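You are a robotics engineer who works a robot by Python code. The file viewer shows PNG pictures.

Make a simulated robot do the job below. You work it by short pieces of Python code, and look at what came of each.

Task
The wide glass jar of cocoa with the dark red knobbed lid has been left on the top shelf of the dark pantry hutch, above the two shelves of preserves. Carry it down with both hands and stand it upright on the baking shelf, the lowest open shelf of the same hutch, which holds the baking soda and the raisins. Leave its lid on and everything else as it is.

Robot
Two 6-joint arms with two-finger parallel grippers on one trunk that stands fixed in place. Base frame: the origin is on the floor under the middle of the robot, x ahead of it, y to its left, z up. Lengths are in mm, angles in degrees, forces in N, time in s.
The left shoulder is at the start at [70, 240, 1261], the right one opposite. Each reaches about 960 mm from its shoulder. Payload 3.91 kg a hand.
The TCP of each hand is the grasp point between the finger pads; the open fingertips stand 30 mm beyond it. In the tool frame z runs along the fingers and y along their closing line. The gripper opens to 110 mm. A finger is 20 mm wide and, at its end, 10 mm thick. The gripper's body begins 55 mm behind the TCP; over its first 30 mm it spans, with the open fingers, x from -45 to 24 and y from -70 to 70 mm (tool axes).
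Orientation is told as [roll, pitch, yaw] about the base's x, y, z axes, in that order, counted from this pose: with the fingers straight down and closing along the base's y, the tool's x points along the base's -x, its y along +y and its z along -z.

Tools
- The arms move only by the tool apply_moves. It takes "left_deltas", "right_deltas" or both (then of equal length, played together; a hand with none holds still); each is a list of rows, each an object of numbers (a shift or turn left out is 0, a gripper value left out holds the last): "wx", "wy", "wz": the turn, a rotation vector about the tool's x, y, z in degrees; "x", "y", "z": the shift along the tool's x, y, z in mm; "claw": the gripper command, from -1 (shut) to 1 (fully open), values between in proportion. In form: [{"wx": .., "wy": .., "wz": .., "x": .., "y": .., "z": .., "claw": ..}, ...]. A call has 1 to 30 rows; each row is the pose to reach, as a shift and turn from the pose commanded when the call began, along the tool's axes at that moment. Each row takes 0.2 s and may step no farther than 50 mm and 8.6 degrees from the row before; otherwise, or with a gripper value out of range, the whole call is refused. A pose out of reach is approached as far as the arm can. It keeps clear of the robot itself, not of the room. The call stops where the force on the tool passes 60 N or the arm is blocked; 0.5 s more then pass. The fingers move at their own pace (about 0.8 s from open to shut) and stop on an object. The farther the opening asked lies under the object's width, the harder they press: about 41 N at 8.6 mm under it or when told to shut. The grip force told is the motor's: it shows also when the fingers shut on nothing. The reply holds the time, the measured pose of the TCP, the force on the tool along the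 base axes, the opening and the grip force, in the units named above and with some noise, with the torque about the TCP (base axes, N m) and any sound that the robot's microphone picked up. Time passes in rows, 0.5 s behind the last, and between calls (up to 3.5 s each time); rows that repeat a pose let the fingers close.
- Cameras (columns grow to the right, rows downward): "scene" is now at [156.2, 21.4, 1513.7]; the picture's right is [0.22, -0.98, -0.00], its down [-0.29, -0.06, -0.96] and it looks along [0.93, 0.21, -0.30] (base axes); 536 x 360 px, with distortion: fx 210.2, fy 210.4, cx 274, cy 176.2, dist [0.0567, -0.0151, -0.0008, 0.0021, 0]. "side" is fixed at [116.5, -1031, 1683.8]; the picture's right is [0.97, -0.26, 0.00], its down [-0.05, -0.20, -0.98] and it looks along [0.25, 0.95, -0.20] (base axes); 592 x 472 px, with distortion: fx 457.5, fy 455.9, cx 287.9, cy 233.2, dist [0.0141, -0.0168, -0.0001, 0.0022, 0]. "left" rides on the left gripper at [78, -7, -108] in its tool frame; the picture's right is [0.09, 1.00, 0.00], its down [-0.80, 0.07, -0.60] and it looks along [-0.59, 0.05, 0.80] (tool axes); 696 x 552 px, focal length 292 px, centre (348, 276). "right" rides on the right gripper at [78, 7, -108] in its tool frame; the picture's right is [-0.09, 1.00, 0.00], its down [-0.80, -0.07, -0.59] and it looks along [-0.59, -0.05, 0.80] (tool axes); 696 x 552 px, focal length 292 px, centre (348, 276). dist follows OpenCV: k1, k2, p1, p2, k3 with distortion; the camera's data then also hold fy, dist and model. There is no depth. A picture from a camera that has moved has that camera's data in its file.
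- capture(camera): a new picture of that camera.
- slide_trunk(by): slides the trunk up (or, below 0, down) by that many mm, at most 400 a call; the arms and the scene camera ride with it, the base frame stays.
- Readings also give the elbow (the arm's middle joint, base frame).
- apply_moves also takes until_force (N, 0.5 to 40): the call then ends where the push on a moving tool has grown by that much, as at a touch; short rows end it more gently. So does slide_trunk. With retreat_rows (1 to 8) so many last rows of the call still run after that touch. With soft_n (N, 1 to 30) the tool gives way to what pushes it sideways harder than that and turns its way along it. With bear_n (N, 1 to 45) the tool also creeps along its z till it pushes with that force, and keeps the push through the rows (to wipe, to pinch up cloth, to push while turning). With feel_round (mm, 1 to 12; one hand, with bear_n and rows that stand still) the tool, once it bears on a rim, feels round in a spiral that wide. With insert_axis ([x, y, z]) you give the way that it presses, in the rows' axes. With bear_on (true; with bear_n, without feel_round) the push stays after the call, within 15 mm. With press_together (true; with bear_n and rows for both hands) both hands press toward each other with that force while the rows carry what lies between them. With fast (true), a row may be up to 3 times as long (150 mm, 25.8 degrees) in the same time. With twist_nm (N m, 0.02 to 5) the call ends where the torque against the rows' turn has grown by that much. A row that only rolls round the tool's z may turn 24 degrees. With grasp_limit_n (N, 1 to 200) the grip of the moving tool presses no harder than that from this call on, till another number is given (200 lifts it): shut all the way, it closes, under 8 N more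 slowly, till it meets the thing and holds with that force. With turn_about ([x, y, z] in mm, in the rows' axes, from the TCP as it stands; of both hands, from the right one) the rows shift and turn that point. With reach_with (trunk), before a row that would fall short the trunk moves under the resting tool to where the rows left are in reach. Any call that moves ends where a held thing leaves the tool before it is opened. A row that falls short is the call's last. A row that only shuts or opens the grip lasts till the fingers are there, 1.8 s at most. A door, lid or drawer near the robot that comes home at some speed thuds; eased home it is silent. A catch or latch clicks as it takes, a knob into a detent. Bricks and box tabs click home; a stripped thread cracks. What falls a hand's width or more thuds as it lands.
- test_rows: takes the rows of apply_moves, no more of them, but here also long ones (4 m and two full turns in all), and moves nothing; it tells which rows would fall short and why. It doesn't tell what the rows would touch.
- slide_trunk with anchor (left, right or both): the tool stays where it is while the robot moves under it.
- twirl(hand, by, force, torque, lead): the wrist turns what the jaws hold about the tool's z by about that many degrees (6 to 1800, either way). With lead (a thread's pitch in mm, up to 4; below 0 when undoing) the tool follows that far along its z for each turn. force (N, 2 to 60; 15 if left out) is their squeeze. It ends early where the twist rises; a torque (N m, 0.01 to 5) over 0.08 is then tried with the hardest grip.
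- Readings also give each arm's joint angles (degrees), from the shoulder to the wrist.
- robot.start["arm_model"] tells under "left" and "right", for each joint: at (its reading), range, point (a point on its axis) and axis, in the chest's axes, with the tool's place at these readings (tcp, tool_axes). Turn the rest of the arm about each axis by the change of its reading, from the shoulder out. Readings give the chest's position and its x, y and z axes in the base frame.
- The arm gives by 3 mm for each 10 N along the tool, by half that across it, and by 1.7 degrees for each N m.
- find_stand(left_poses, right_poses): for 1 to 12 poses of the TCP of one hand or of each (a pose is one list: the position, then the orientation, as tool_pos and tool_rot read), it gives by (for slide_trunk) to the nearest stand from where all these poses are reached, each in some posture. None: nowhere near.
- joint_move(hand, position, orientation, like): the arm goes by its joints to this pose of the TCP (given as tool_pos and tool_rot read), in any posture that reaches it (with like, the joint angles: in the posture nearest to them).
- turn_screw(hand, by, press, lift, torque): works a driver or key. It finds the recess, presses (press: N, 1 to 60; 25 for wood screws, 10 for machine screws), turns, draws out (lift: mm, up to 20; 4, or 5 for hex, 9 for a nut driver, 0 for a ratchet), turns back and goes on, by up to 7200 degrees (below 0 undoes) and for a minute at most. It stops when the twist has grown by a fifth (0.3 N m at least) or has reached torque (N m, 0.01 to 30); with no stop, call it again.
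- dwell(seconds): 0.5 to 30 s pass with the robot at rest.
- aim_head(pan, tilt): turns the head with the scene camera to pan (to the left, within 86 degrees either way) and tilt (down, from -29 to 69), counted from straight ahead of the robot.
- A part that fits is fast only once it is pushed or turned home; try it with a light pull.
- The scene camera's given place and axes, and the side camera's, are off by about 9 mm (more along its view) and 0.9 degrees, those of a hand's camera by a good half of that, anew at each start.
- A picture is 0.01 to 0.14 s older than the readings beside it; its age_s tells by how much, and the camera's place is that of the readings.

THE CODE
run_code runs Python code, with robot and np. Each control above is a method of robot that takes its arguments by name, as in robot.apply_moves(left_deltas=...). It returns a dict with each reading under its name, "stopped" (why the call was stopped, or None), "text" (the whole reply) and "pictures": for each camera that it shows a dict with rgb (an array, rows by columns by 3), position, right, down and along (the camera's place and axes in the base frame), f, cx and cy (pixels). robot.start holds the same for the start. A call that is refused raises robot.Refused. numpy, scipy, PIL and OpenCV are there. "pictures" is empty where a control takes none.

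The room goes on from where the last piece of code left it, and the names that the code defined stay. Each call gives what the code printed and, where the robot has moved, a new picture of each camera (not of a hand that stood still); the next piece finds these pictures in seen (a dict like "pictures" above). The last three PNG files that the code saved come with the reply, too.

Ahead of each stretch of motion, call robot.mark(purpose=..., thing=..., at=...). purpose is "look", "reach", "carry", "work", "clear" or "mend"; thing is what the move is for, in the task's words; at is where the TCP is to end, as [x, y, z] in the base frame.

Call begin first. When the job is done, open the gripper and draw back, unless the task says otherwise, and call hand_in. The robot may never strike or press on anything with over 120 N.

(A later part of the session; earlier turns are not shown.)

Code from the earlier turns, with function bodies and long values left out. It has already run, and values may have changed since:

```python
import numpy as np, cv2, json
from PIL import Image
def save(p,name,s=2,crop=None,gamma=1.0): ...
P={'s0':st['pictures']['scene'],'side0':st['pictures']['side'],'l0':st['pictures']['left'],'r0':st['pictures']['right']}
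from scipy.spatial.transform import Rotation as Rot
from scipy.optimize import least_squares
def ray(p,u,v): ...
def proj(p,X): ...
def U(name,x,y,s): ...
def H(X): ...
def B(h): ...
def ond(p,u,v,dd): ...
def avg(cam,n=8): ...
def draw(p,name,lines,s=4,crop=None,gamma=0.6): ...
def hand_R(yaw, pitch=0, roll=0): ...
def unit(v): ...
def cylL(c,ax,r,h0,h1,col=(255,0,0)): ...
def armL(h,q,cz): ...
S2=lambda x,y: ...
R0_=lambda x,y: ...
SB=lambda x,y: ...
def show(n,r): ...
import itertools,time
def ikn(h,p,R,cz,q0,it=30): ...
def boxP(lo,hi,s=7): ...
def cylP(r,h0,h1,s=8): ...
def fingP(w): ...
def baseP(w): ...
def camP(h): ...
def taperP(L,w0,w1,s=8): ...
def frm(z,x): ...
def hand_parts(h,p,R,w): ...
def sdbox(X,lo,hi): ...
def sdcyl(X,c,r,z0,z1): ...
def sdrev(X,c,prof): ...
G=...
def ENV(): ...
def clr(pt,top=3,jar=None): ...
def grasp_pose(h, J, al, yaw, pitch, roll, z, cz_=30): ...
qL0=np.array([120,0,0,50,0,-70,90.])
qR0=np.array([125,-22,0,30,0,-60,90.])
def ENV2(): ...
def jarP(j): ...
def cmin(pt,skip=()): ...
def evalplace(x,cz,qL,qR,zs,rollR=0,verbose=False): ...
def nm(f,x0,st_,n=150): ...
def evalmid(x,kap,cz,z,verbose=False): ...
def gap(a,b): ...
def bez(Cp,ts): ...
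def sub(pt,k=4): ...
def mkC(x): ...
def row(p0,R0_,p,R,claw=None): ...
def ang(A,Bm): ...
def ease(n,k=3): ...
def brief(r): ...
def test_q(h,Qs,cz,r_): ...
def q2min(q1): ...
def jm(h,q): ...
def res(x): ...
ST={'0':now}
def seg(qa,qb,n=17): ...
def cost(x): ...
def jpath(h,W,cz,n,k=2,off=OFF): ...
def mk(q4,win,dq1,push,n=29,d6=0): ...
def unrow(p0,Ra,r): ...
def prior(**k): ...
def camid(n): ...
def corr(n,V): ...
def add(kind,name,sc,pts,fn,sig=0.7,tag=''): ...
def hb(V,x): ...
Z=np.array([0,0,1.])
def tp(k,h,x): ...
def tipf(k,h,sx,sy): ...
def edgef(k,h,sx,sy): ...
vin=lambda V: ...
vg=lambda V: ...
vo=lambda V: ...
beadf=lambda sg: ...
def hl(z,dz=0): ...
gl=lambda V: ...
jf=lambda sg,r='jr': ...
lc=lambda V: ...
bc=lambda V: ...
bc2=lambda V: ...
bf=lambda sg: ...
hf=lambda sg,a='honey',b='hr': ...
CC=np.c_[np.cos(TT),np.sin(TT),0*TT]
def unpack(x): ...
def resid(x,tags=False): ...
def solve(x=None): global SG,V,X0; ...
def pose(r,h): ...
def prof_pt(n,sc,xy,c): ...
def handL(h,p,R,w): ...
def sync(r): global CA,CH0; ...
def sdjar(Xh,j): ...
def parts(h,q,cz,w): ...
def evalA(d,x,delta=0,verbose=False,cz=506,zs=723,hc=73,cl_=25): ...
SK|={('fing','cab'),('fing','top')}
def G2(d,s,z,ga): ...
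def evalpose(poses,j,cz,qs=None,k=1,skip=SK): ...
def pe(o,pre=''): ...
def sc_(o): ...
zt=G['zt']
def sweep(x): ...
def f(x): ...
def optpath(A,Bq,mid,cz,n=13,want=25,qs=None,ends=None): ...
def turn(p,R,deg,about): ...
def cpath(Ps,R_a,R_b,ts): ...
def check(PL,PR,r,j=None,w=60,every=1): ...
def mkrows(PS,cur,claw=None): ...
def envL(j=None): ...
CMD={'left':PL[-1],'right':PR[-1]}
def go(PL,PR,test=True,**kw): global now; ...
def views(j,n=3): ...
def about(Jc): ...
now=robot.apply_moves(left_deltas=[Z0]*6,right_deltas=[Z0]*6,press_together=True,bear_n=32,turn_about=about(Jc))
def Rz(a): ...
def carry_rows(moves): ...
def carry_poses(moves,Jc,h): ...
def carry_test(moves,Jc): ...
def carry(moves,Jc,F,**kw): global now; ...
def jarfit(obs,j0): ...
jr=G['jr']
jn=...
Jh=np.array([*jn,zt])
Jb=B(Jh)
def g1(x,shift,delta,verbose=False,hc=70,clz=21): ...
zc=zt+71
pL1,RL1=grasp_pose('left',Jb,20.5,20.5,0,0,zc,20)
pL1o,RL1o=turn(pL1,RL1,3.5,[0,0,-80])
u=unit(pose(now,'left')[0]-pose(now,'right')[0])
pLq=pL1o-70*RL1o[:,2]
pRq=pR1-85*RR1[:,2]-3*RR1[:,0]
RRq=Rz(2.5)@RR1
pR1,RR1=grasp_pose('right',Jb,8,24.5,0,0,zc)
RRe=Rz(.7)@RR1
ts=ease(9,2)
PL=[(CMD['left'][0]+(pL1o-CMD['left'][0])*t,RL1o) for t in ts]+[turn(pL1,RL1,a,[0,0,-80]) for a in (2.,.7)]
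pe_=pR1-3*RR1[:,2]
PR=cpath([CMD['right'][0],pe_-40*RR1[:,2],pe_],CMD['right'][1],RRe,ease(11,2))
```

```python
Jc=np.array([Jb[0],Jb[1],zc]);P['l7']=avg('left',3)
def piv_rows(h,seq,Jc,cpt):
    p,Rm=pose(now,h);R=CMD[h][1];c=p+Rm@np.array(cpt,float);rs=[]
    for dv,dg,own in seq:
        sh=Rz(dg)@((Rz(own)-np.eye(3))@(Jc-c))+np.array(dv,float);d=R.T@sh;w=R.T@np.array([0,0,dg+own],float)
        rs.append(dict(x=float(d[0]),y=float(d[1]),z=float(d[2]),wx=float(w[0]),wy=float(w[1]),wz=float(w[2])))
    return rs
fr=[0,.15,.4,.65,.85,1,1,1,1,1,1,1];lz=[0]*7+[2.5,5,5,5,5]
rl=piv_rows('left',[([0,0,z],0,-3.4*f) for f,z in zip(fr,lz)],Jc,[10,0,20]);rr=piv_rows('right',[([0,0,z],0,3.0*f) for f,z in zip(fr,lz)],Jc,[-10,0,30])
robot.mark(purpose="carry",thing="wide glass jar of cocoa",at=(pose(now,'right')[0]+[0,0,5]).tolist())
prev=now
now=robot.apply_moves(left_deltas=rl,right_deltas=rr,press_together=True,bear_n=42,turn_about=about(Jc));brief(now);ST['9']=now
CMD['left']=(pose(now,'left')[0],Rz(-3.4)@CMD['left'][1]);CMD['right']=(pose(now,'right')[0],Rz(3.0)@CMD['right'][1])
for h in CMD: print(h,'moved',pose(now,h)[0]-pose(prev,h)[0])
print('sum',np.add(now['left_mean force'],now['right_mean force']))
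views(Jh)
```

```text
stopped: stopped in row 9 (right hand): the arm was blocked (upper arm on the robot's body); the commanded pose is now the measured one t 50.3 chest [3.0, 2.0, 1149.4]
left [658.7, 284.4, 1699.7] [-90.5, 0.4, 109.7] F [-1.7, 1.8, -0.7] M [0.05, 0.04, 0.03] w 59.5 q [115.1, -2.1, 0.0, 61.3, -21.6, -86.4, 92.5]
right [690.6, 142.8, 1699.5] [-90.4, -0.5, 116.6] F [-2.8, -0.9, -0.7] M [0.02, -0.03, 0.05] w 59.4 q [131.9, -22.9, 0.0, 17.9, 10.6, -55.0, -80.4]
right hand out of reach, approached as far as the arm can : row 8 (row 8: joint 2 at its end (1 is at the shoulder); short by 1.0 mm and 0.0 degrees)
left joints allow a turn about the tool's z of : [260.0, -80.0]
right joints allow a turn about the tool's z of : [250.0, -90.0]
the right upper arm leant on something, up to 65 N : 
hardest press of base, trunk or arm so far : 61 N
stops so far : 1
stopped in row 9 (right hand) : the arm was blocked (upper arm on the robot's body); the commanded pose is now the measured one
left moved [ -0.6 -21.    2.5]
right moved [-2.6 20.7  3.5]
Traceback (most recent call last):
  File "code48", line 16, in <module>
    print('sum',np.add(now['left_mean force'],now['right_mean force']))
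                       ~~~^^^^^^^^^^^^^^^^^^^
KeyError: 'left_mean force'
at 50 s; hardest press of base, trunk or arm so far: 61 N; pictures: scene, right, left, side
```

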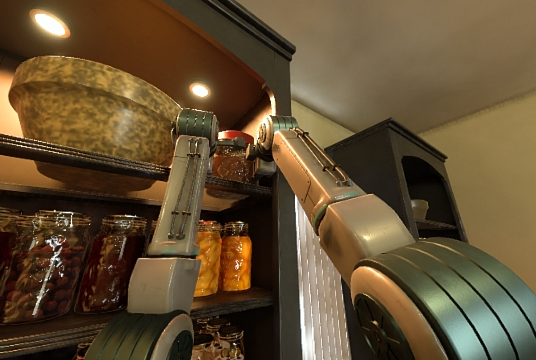

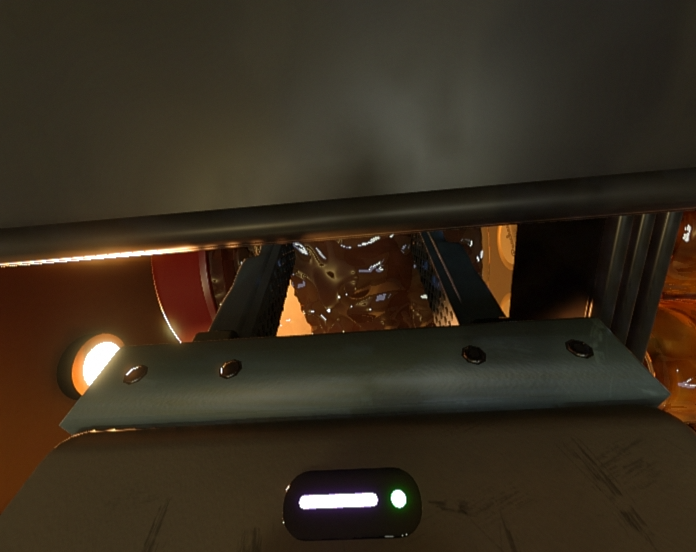

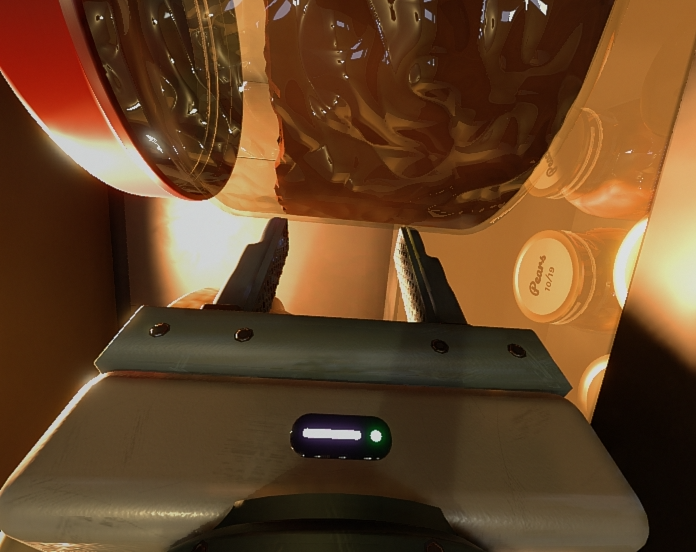

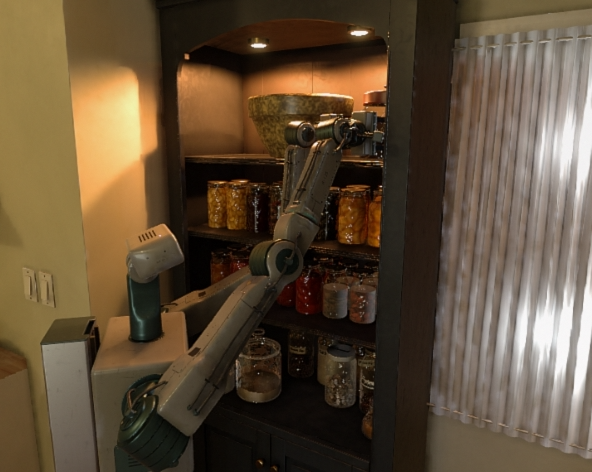

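```python
print(now['text'])
CMD={h:pose(now,h) for h in CMD}
P['l8']=avg('left');P['r4']=avg('right');P['s8']=avg('scene');P['side6']=avg('side')
save(P['l8'],'a.png',2,(0,0,696,380),0.7);save(P['s8'],'b.png',6,(150,80,330,220),0.7);save(P['side6'],'c.png',4,(100,60,420,440),0.6)
for h,c in(('left',[10,0,30]),('right',[-10,0,30])): p,R=pose(now,h);print(h,H(p+R@c))
```

```text
clock: 50.3
left_tool_pos: [658.7, 284.4, 1699.7]
left_tool_rot: [-90.5, 0.4, 109.7]
left_force: [-1.7, 1.8, -0.7]
left_moment: [0.05, 0.04, 0.03]
left_grip_width: 59.5
left_finger_force: 0.1
left_joint angles: [115.1, -2.1, 0.0, 61.3, -21.6, -86.4, 92.5]
left_elbow: [433.4, 226.6, 1343.7]
right_tool_pos: [690.6, 142.8, 1699.5]
right_tool_rot: [-90.4, -0.5, 116.6]
right_force: [-2.8, -0.9, -0.7]
right_moment: [0.02, -0.03, 0.05]
right_grip_width: 59.4
right_finger_force: 0.1
right_joint angles: [131.9, -22.9, 0.0, 17.9, 10.6, -55.0, -80.4]
right_elbow: [339.9, -81.7, 1417.6]
right hand out of reach, approached as far as the arm can: row 8 (row 8: joint 2 at its end (1 is at the shoulder); short by 1.0 mm and 0.0 degrees)
left joints allow a turn about the tool's z of: [260.0, -80.0]
right joints allow a turn about the tool's z of: [250.0, -90.0]
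the right upper arm leant on something, up to 65 N
trunk travel left (down, up): [-645.0, 295.0]
chest position: [3.0, 2.0, 1149.4]
chest axes: [[1.0, -0.0001, -0.0025], [0.0001, 1.0, -0.0011], [0.0025, 0.0011, 1.0]]
head pan, tilt: [7.9, -19.9]
hardest press of base, trunk or arm so far: 61 N
stops so far: 1
stopped in row 9 (right hand): the arm was blocked (upper arm on the robot's body); the commanded pose is now the measured one
left [ 688.7 -289.1 1700. ]
right [ 619.5 -389.6 1699.8]
at 50 s; hardest press of base, trunk or arm so far: 61 N; pictures: a.png, b.png, c.png
```

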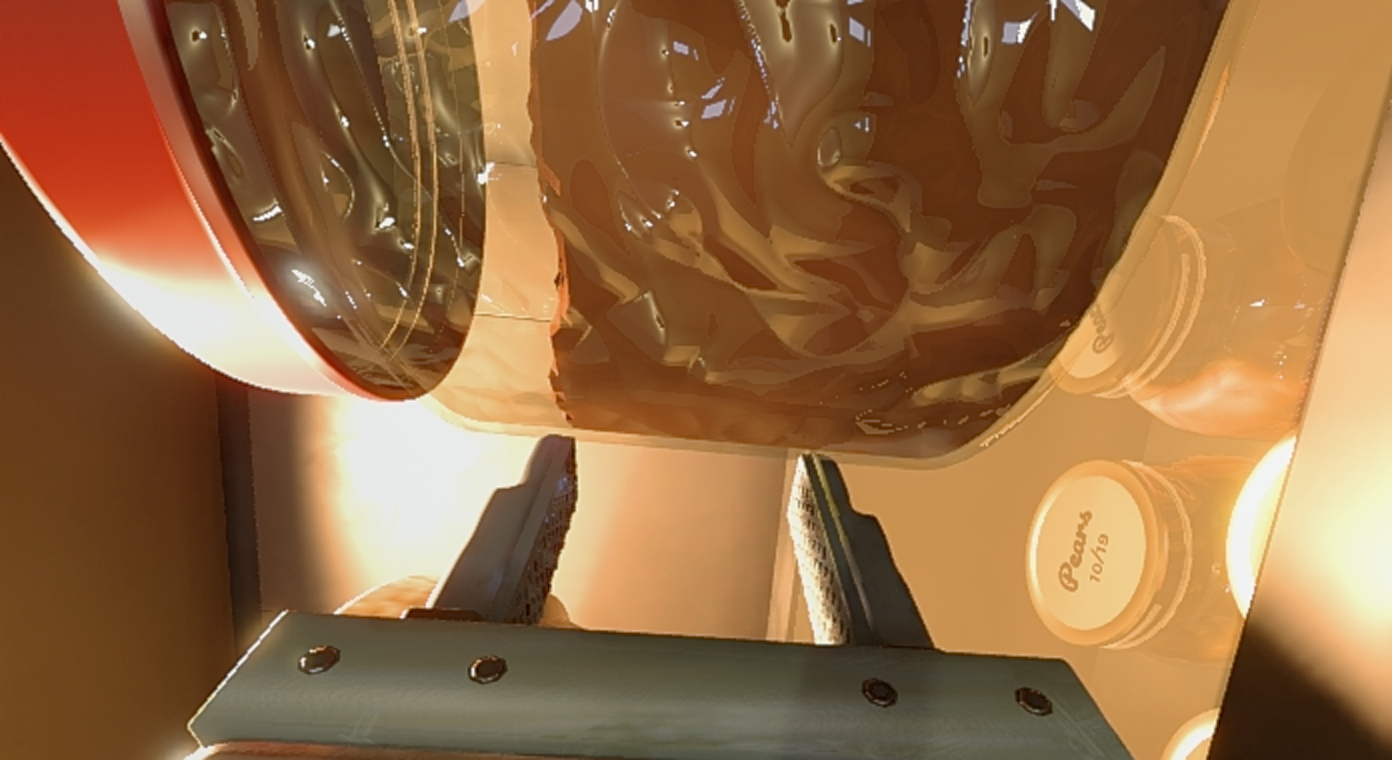

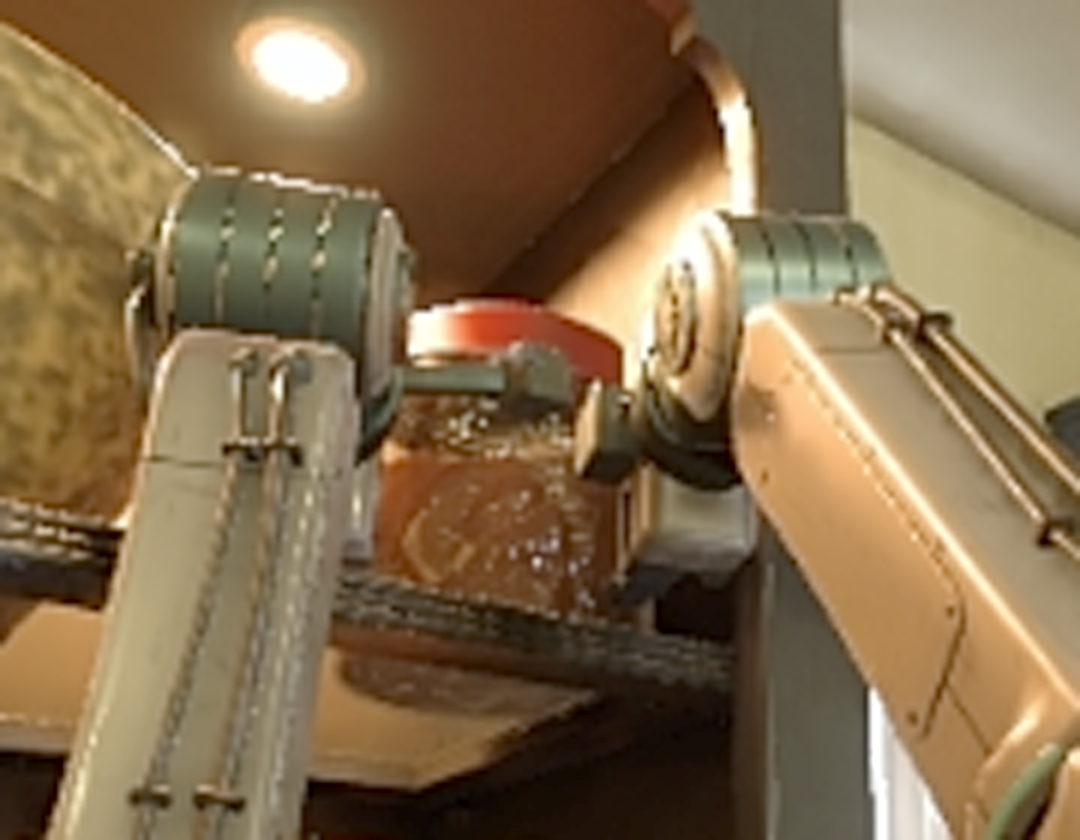

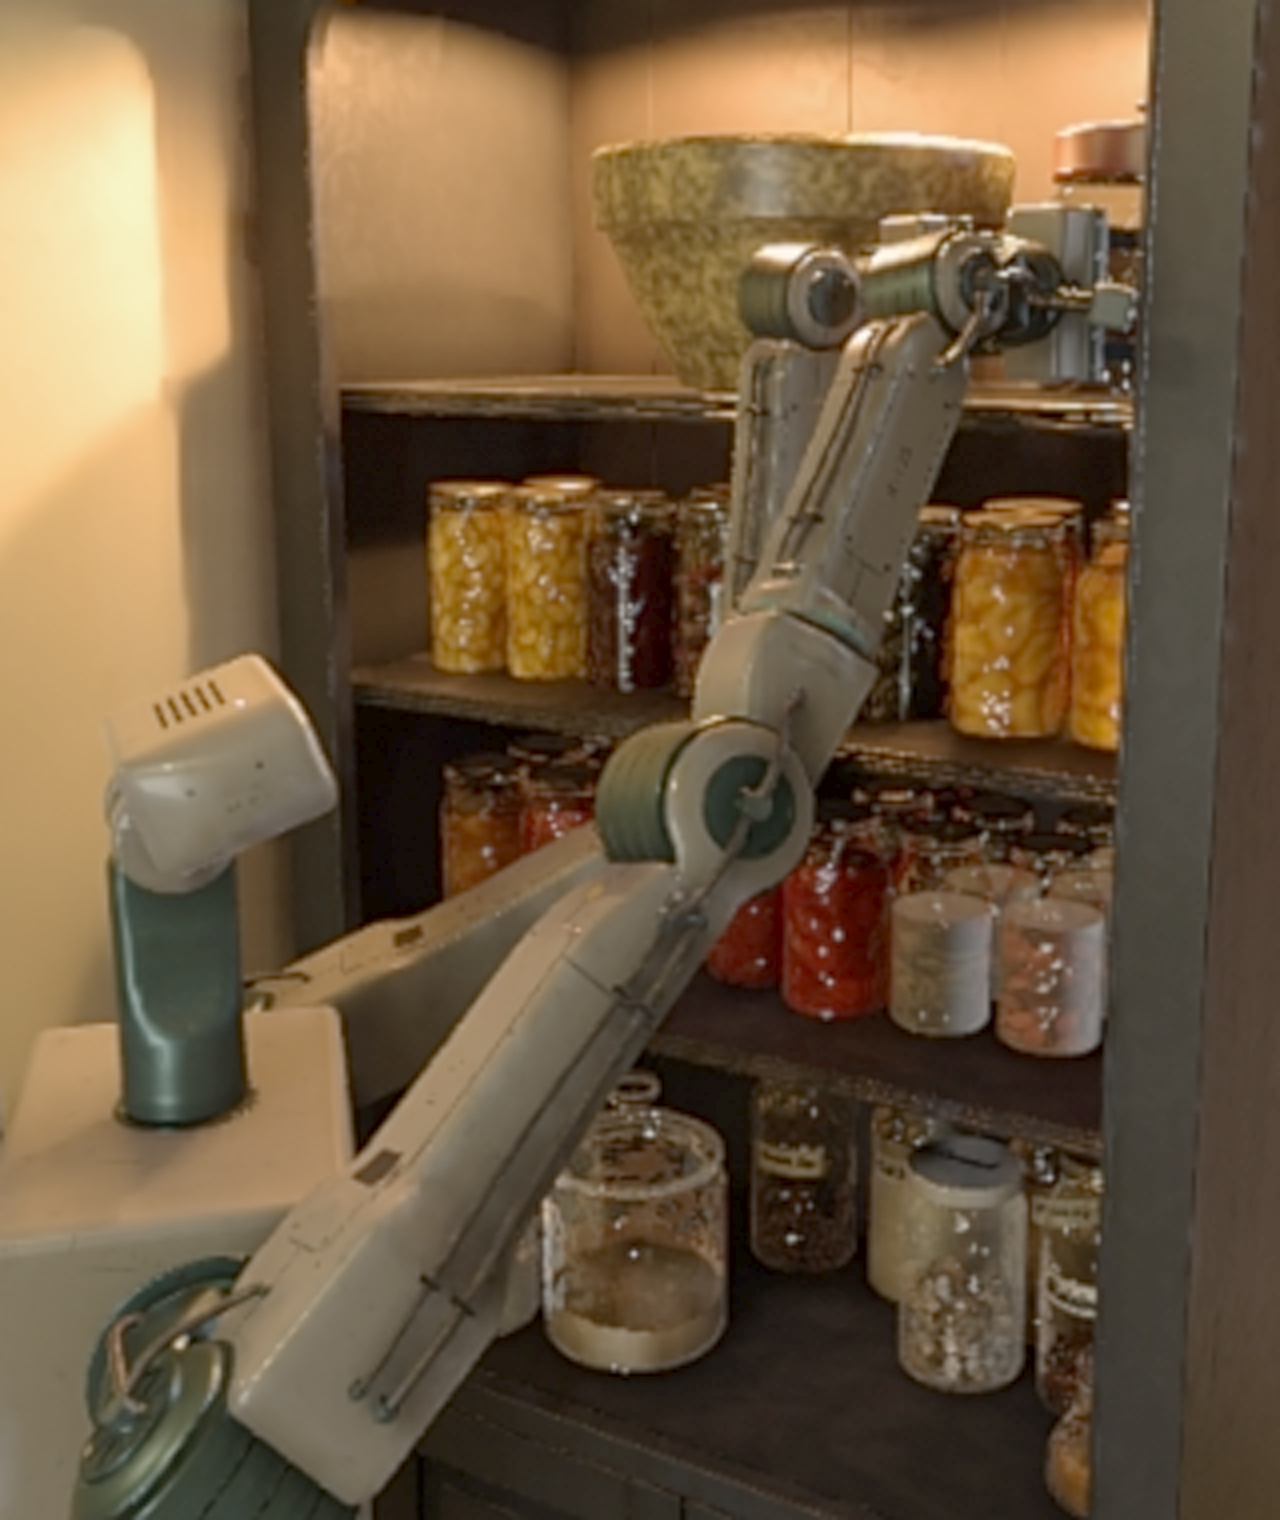

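```python
j3,f=jarfit([('l8',2,(500,433),1,jr),('l8',2,(900,468),1,jr),('l8',2,(350,398),1,75.5),('side6',(4,100,60),(1055,160),1,75.5),('s8',(6,150,80),(622,365),-1,75.5)],[699,-370]);print(j3,f)
def unwrap(n,j,az0=130,az1=280,z0=85,z1=130,r=78.5,s=6):
    az=np.radians(np.linspace(az0,az1,int((az1-az0)*9)));zz=np.linspace(z1,z0,int((z1-z0)*s))+zt
    c=B([*j,0]);X=np.stack(np.broadcast_arrays(c[0]+r*np.cos(az)[None],c[1]+r*np.sin(az)[None],zz[:,None]),-1)
    uv=proj(corr(n,V),X.reshape(-1,3)).reshape(len(zz),len(az),2).astype(np.float32)
    im=cv2.remap(P[n]['rgb'],uv[...,0],uv[...,1],cv2.INTER_CUBIC).copy()
    for a in range(az0,az1,10): cv2.putText(im,str(a),(int((a-az0)*9),14),0,.45,(0,0,255),1);cv2.line(im,(int((a-az0)*9),0),(int((a-az0)*9),25),(0,0,255),1)
    cv2.putText(im,n,(5,60),0,1,(0,255,0),2);return im
j0=V['jar']
Image.fromarray(np.vstack([unwrap('l2',j0),unwrap('r2',j0),unwrap('l6',jn),unwrap('r3',jn),unwrap('l8',j3),unwrap('r4',j3)])).save('a.png')
```

```text
[ 713.7 -367.5] [-1.1 -1.1 -1.3  2.3  1.6]
at 50 s; hardest press of base, trunk or arm so far: 61 N; pictures: a.png
```

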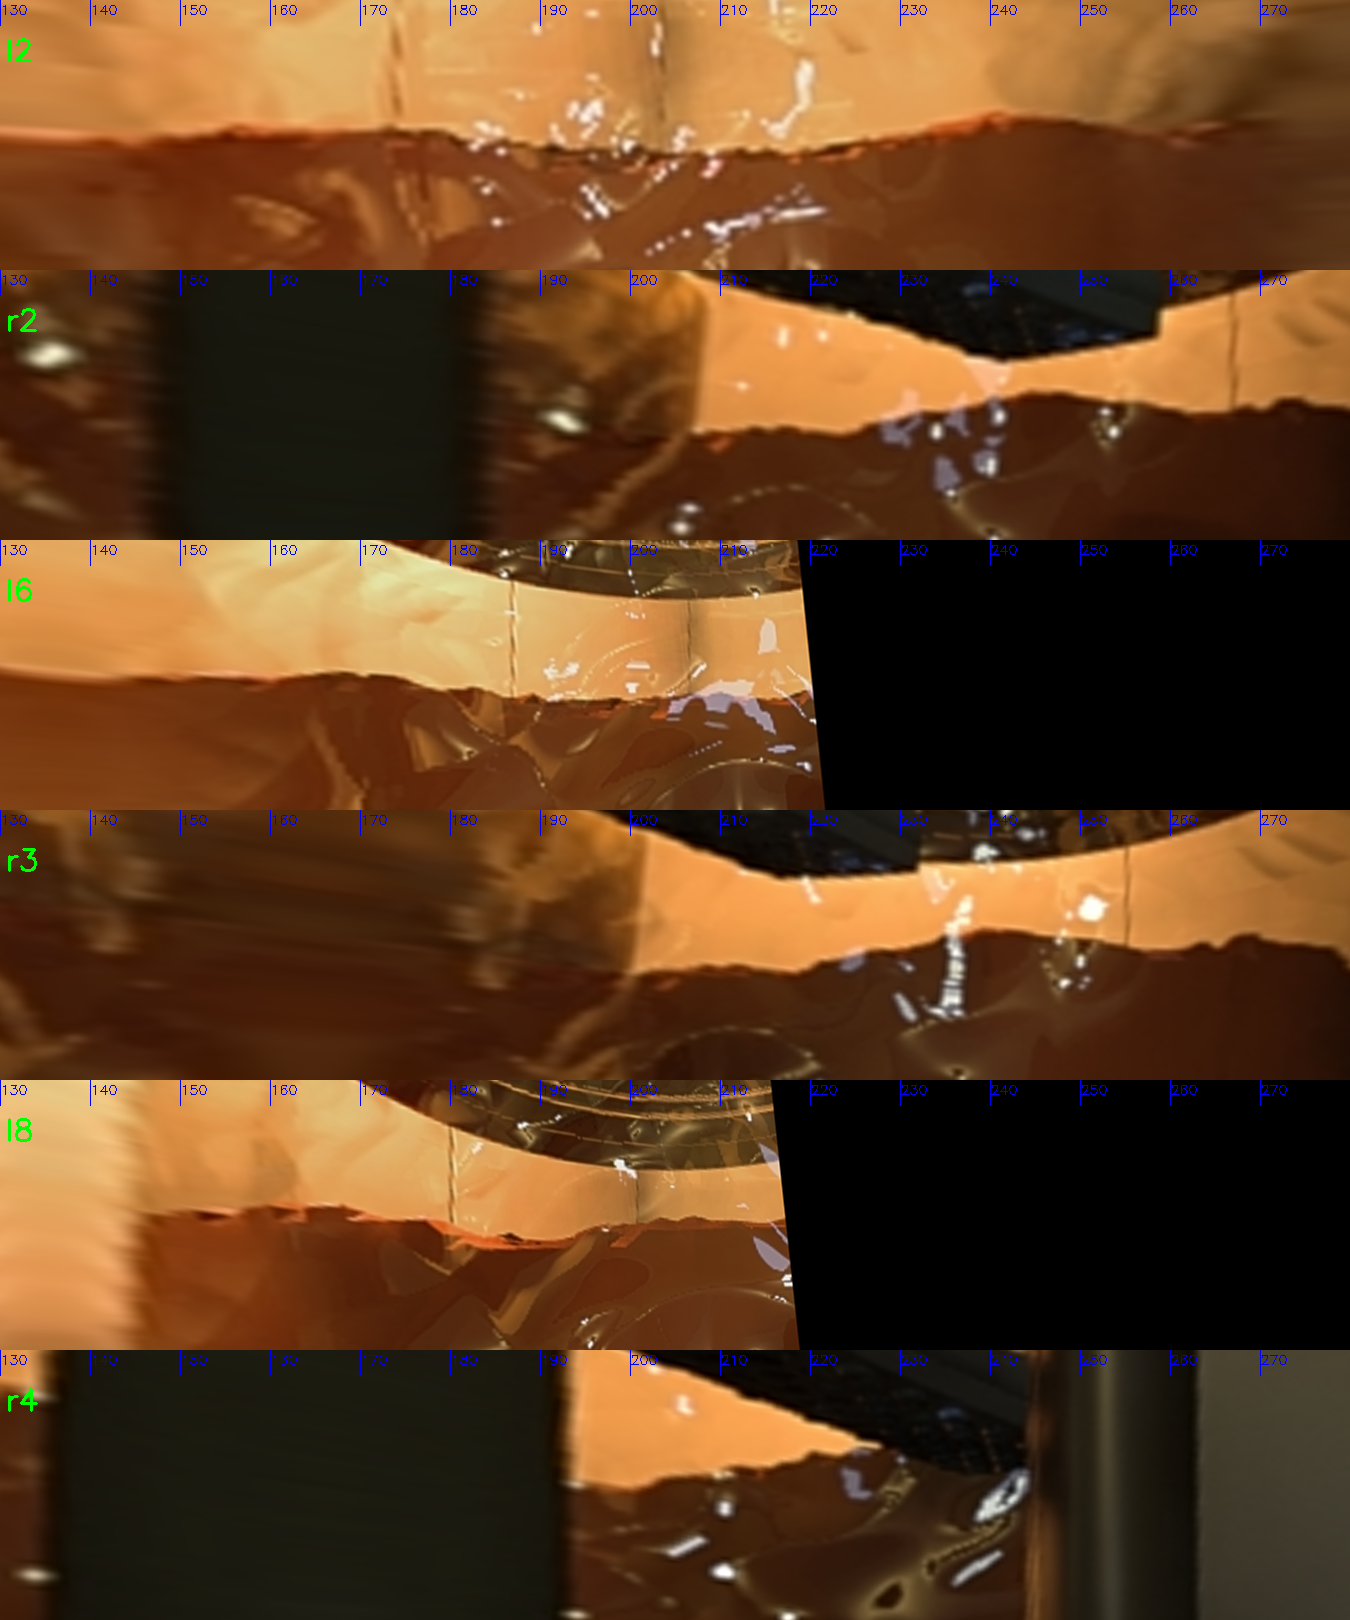

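```python
def jarfit2(tang,circs,j0,fitz=False):
    def gr(n,sc,xy):
        s_,x0,y0=sc if isinstance(sc,tuple) else (sc,0,0);return ray(corr(n,V),x0+(xy[0]+.5)/s_-.5,y0+(xy[1]+.5)/s_-.5)
    T=[(*gr(n,sc,xy),sg,rr) for n,sc,xy,sg,rr in tang];Cc=[(*gr(n,sc,xy),rr,hh) for n,sc,xy,rr,hh in circs]
    def res(x):
        c=B([x[0],x[1],x[2] if fitz else j0[2]]);r=[290*(np.array([-d[1],d[0]])@(o[:2]-c[:2])/np.hypot(*d[:2])-sg*rr)/np.linalg.norm(o[:2]-c[:2]) for o,d,sg,rr in T]
        for o,w,rr,hh in Cc:
            X=c+[0,0,hh]+rr*CC-o;X/=np.linalg.norm(X,axis=1)[:,None];A=X[:-1];D=X[1:]-A;t=np.clip(((w-A)*D).sum(1)/(D*D).sum(1),0,1);Ev=w-A-t[:,None]*D;k=(Ev*Ev).sum(1).argmin()
            r.append(290*np.linalg.norm(Ev[k])*np.sign(np.cross(D[k],Ev[k])@w))
        return r+[0.01*(x[2]-j0[2])]
    s=least_squares(res,np.array(j0,float));return s.x,s.fun
x,f=jarfit2([('l8',2,(500,433),1,jr),('l8',2,(900,468),1,jr),('l8',2,(350,398),1,75.5),('side6',(4,100,60),(1055,160),1,75.5),('s8',(6,150,80),(622,365),-1,75.5)],
 [('l8',2,(485,170),75,159),('l8',2,(163,5),75,159),('l8',2,(268,280),75,159),('l8',2,(1250,20),jr,6),('l8',2,(1130,290),jr,6),('l8',2,(5,150),75,191),('r4',1,(153,260),75,191)],[705,-368,zt]);print(x,f)
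j3=x[:2]
for h,c in(('left',[10,0,30]),('right',[-10,0,30])): p,R=pose(now,h);v=(p+R@c-B([*j3,0]))[:2];print(h,np.linalg.norm(v),np.degrees(np.arctan2(v[1],v[0])))
print(gap(hand_parts('left',*pose(now,'left'),60),hand_parts('right',*pose(now,'right'),60)))
draw(corr('l8',V),'a.png',envL([*j3,zt]),2,(0,0,696,380),0.7);draw(corr('r4',V),'b.png',envL([*j3,zt]),2,(0,0,696,380),0.6);draw(corr('s8',V),'c.png',envL([*j3,zt]),6,(150,80,330,220),0.7)
```

```text
[ 697.4 -368.4 1625.2] [-0.7 -0.6 -0.1 -0.6  4.8 -1.8  5.   3.   5.1  6.7  1.5  2.1  0. ]
left 79.77478409152504 141.48225585515726
right 80.73028869211686 -119.5240106775937
(7.6, 'cam', 'motor')
at 50 s; hardest press of base, trunk or arm so far: 61 N; pictures: a.png, b.png, c.png
```

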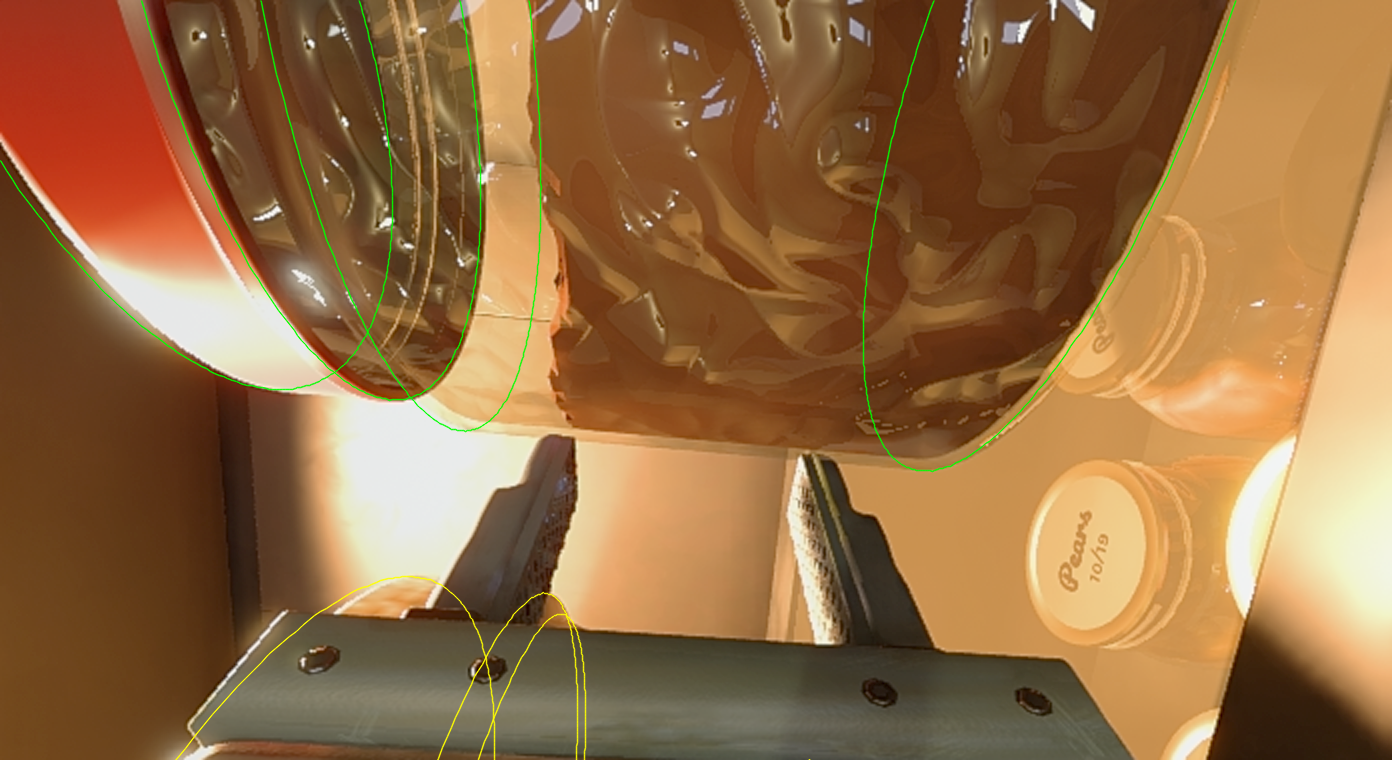

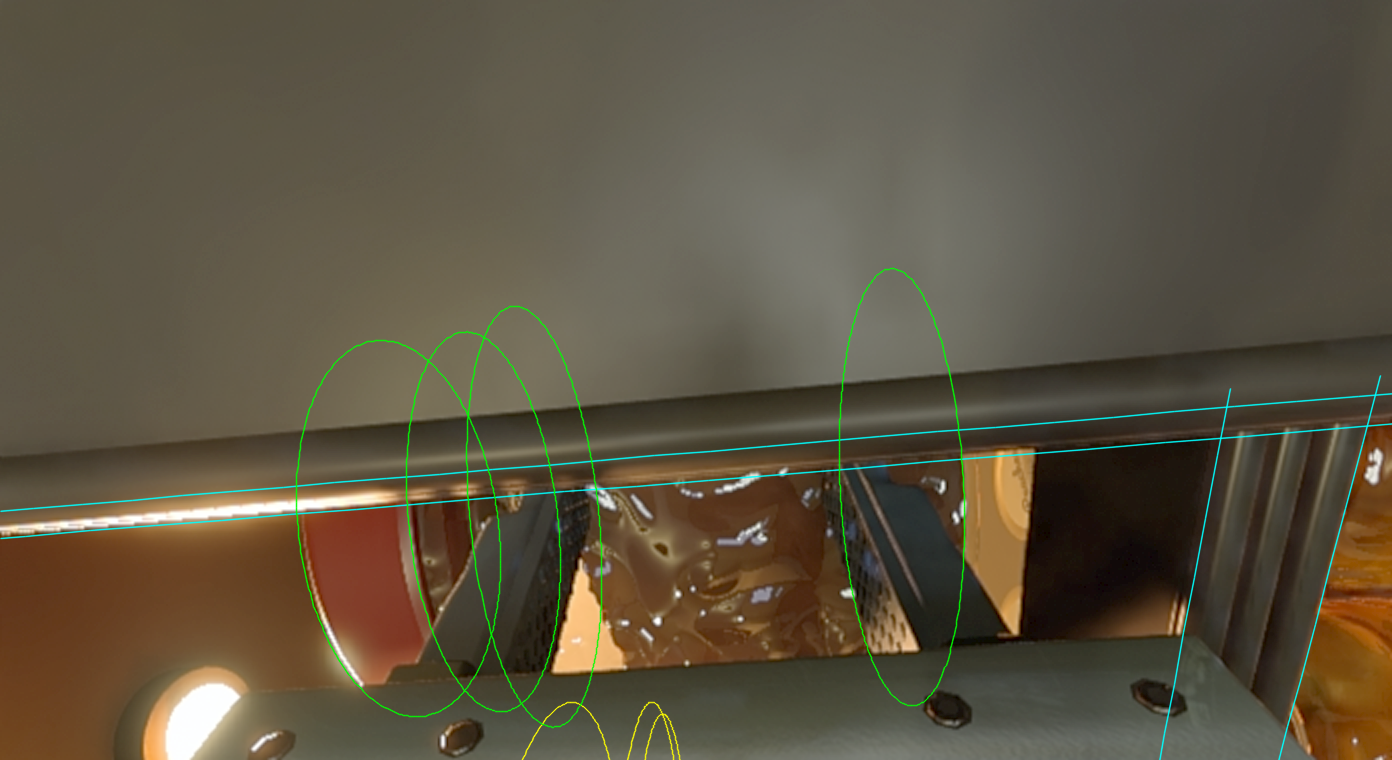

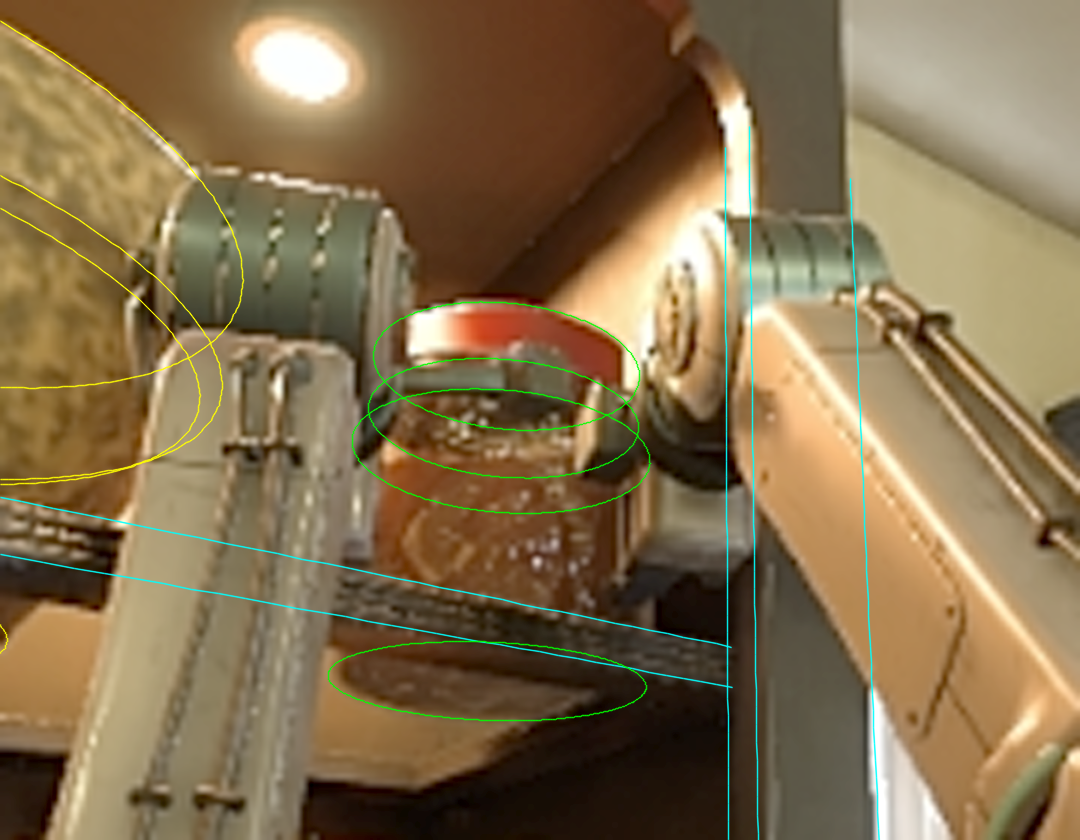

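```python
j3=np.array([699.5,-369.7]);G['jar']=j3.copy();Jh=np.array([*j3,zt]);Jb=B(Jh)
Image.fromarray(np.vstack([unwrap('l2',j0),unwrap('r3',jn),unwrap('l8',j3),unwrap('r4',j3)])).save('a.png')
c=corr('side0',V);print('arch',[ond(c,*U('side0',x,y,2.5)[1:],G['df'])[1:] for x,y in[(500,112),(560,80),(640,55),(720,47),(800,48),(870,58),(935,74)]])
c=corr('s1',V);print('arch',[ond(c,*U('s1',x,y,3)[1:],G['df'])[1:] for x,y in[(560,10),(700,42),(850,95),(950,138),(1048,187)]])
def q2min(q1): return np.interp(q1,[20,30,40,50,56,122,132,145],[-12,-15,-19,-22,-23,-23,-21,-17])
sync(ST['8'])
def vpose(h,J,yaw,tau,z,w=110,back=0.):
    r=G['jr'];sg=1 if h=='left' else -1;R=hand_R(yaw,0,-90);a=R[:,2];l=np.cross(Z,a)
    c0=np.array([J[0],J[1],z]);p=c0-(np.sqrt(r*r-w*w/4)+30)*a;c=p+30*a+sg*w/2*l;n=unit(c-c0)
    Q=Rot.from_rotvec(n*np.radians(tau)*sg).as_matrix()
    return c+Q@(p-c)+back*n,Q@R
p,R=vpose('left',[0,0],0,10,0);print('wrist z for tau +10',(p-190*R[:,2])[2],end=' ');p,R=vpose('right',[0,0],0,10,0);print((p-190*R[:,2])[2])
def GV(d,s,z,ga,Th,tl,tr,hc,back=0.):
    J=B([d,s,z]);return vpose('left',J,ga,tl,z+hc,back=back),vpose('right',J,ga+Th,tr,z+hc,back=back)
SKV={('jar','cab'),('jar','top')}
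def evalV(poses,j,cz,qs=None,k=2):
    (pl,Rl),(pr,Rr)=poses;qs=qs or (np.array([100,-5,0,95,-10,-100,0.]),np.array([105,-15,0,55,75,-80,-30.]))
    a,e1=ikn('left',pl,Rl,cz,qs[0]);b,e2=ikn('right',pr,Rr,cz,qs[1]);u=unit(pl-pr)
    a2,_=ikn('left',pl-9*u,Rl,cz,a);b2,_=ikn('right',pr+9*u,Rr,cz,b)
    cl=cmin(sub(parts('left',a,cz,110),k),SKV);cr=cmin(sub(parts('right',b,cz,110),k),SKV);cj=cmin({'jar':jarP(j)},SKV)
    m=min(jm('left',a).min(),jm('left',a2).min(),jm('right',b2).min(),(b2[3]-15)/3)
    return dict(a=a,b=b,e=e1+e2,c=(cl,cr,cj),m=m)
t0=time.time()
for Th in (80,90):
  for tl,tr in((-12,12),(-24,0),(0,24),(12,-12)):
    print('Theta',Th,tl,tr,'gap',gap(*[hand_parts(h,*pp,110) for h,pp in zip(('left','right'),GV(580,-268,zt,0,Th,tl,tr,110))]))
    f=lambda x:evalV(GV(578,x[0],zt,x[1],Th,tl,tr,110),[578,x[0],zt],x[2])
    x=nm(lambda x:-sc_(f(x)),[-270,85-Th,1260+3*tr],[8,4,25],80);pe(f(x),('top',x))
    f=lambda x:evalV(GV(565,x[0],723,x[1],Th,tl,tr,110),[565,x[0],723],506)
    x=nm(lambda x:-sc_(f(x)),[-260,90-Th],[8,4],60);pe(f(x),('bot',x))
print(time.time()-t0)
```

```text
arch [array([ 193.6, 1975.3]), array([  98. , 2002.5]), array([ -18.8, 2016.8]), array([-125.7, 2012.4]), array([-224.6, 1999.3]), array([-305.7, 1979.7]), array([-377. , 1956.2])]
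arch [array([  16.9, 2011.6]), array([ -79.7, 2015.2]), array([-197.5, 2001.1]), array([-284.1, 1982.4]), array([-374.6, 1955. ])]
left model off [ 4.1 -2.8 -2.7] [-3.5 -4.6 -1. ]
right model off [ 3.5 -1.7 -3.5] [-1.2 -3.1 -0.5]
wrist z for tau +10 32.74392702951705 32.74392702951705
Theta 80 -12 12 gap (15.7, 'fing', 'fing')
('top', array([-263.4,    3.1, 1313.9])) [  95.9   -6.4    0.   114.2   -9.5 -111.7  -13.2] [105.9 -17.2   0.   56.9  67.3 -86.7  -5.8] 0.0 [(13, 'elbow', 'sh3'), (13, 'body', 'stileR'), (13, 'jar', 'bowl')] jm 3.3
('bot', array([-252.5,    5.9])) [  83.8  -13.4    0.   129.3  -19.8 -113.   -21.3] [ 90.5 -20.5   0.   75.4  64.9 -91.9  -4. ] 0.0 [(29, 'elbow', 'cab'), (24, 'body', 'stileR'), (32, 'jar', 'honey')] jm 1.5
Theta 80 -24 0 gap (15.5, 'fing', 'fing')
('top', array([-261.9,    5.5, 1267.2])) [  96.7   -6.3    0.   112.1   -9.2 -102.5  -22.2] [107.6 -16.5   0.   53.6  72.2 -78.8 -17. ] 0.0 [(12, 'elbow', 'sh3'), (12, 'body', 'stileR'), (12, 'jar', 'bowl')] jm 5.7
('bot', array([-256.5,    9.3])) [  76.8  -17.6    0.   132.6  -22.  -100.3  -33.5] [ 85.3 -20.5   0.   78.2  69.3 -85.6 -15.9] 0.0 [(60, 'elbow', 'cab'), (16, 'body', 'stileR'), (29, 'jar', 'honey')] jm 1.5
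Theta 80 0 24 gap (15.5, 'fing', 'fing')
('top', array([-287.6,   13.9, 1342.8])) [  95.2  -19.2    0.   108.4  -35.5 -110.2  -12. ] [116.  -13.8   0.   28.7  79.5 -94.5 -17.1] 0.0 [(63, 'fing', 'bowl'), (-10, 'fing', 'stileR'), (33, 'jar', 'bowl')] jm 3.4
('bot', array([-243. ,   14.9])) [  88.6  -21.8    0.   122.8  -41.  -114.4  -20.6] [ 99.5 -18.6   0.   57.3  75.  -97.4  -4.7] 0.0 [(85, 'elbow', 'cab'), (12, 'body', 'stileR'), (40, 'jar', 'honey')] jm 0.6
Theta 80 12 -12 gap (15.7, 'fing', 'fing')
('top', array([-278.3,   -7.2, 1127.5])) [ 132.1    0.7    0.    57.1    8.5 -107.1    9.7] [125.3 -14.8   0.   34.   67.7 -64.9 -25.4] 0.0 [(26, 'body', 'bowl'), (26, 'fing', 'stileR'), (25, 'jar', 'bowl')] jm 6.3
('bot', array([-275.6,   17.3])) [  91.8  -23.9    0.   113.1  -45.9 -116.6   -8.3] [ 82.9 -18.    0.   71.6  83.5 -80.4 -34.5] 0.0 [(90, '', ''), (-10, 'body', 'stileR'), (13, 'jar', 'honey')] jm -1.6
Theta 90 -12 12 gap (15.9, 'fing', 'fing')
('top', array([-271.7,   -1.5, 1236.3])) [ 105.7   -2.3    0.   100.9   -0.1 -108.4   -8.5] [129.3 -13.4   0.   14.1  81.2 -82.9 -26.3] 0.0 [(3, 'elbow', 'sh3'), (-1, 'body', 'stileR'), (20, 'jar', 'bowl')] jm 1.7
('bot', array([-248.4,    6.4])) [  84.1  -13.4    0.   129.6  -20.4 -113.3  -21.7] [ 93.3 -18.7   0.   64.5  76.7 -92.  -12.8] 0.0 [(29, 'elbow', 'cab'), (10, 'body', 'stileR'), (35, 'jar', 'honey')] jm 1.7
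Theta 90 -24 0 gap (15.9, 'fing', 'fing')
('top', array([-268.5,   -3. , 1265.5])) [  96.7    0.7    0.   111.4    6.2 -102.   -15.4] [108.6 -15.7   0.   50.5  74.9 -79.  -19.4] 0.0 [(-8, 'elbow', 'sh3'), (4, 'body', 'stileR'), (18, 'jar', 'bowl')] jm 6.5
('bot', array([-263.3,    2.6])) [  77.3   -9.     0.   132.8   -8.2 -103.7  -24.7] [ 86.4 -18.9   0.   74.   74.3 -85.6 -19.1] 0.0 [(5, 'elbow', 'cab'), (5, 'body', 'stileR'), (23, 'jar', 'honey')] jm 3.1
Theta 90 0 24 gap (15.9, 'fing', 'fing')
('top', array([-281.8,  -10.2, 1252.9])) [ 108.2    2.5    0.    95.9   13.8 -113.5    4.7] [131.3 -13.7   0.   15.   71.5 -86.3 -11.8] 0.0 [(-1, 'elbow', 'sh3'), (6, 'fing', 'stileR'), (28, 'jar', 'bowl')] jm 1.5
('bot', array([-280.1,    9.5])) [  87.2  -20.8    0.   120.7  -33.3 -113.4  -16. ] [103.3 -15.    0.   45.2  81.3 -99.1 -14.1] 0.0 [(78, 'elbow', 'cab'), (-10, 'body', 'stileR'), (10, 'jar', 'honey')] jm 1.6
Theta 90 12 -12 gap (15.9, 'fing', 'fing')
('top', array([-266.7,   -9.3, 1137. ])) [ 130.6    2.5    0.    60.7   12.1 -109.4    9.6] [126.8 -14.3   0.   26.4  79.  -66.1 -34.3] 0.0 [(16, 'body', 'bowl'), (16, 'body', 'stileR'), (16, 'jar', 'bowl')] jm 3.9
('bot', array([-309.1,   12.5])) [  90.9  -23.1    0.   111.1  -39.  -115.7   -4.6] [ 86.7 -14.3   0.   60.4  93.1 -83.2 -42.1] 0.0 [(90, '', ''), (-10, 'body', 'stileR'), (-11, 'jar', 'honey')] jm -0.7
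13.852281093597412
at 50 s; hardest press of base, trunk or arm so far: 61 N; pictures: a.png
```

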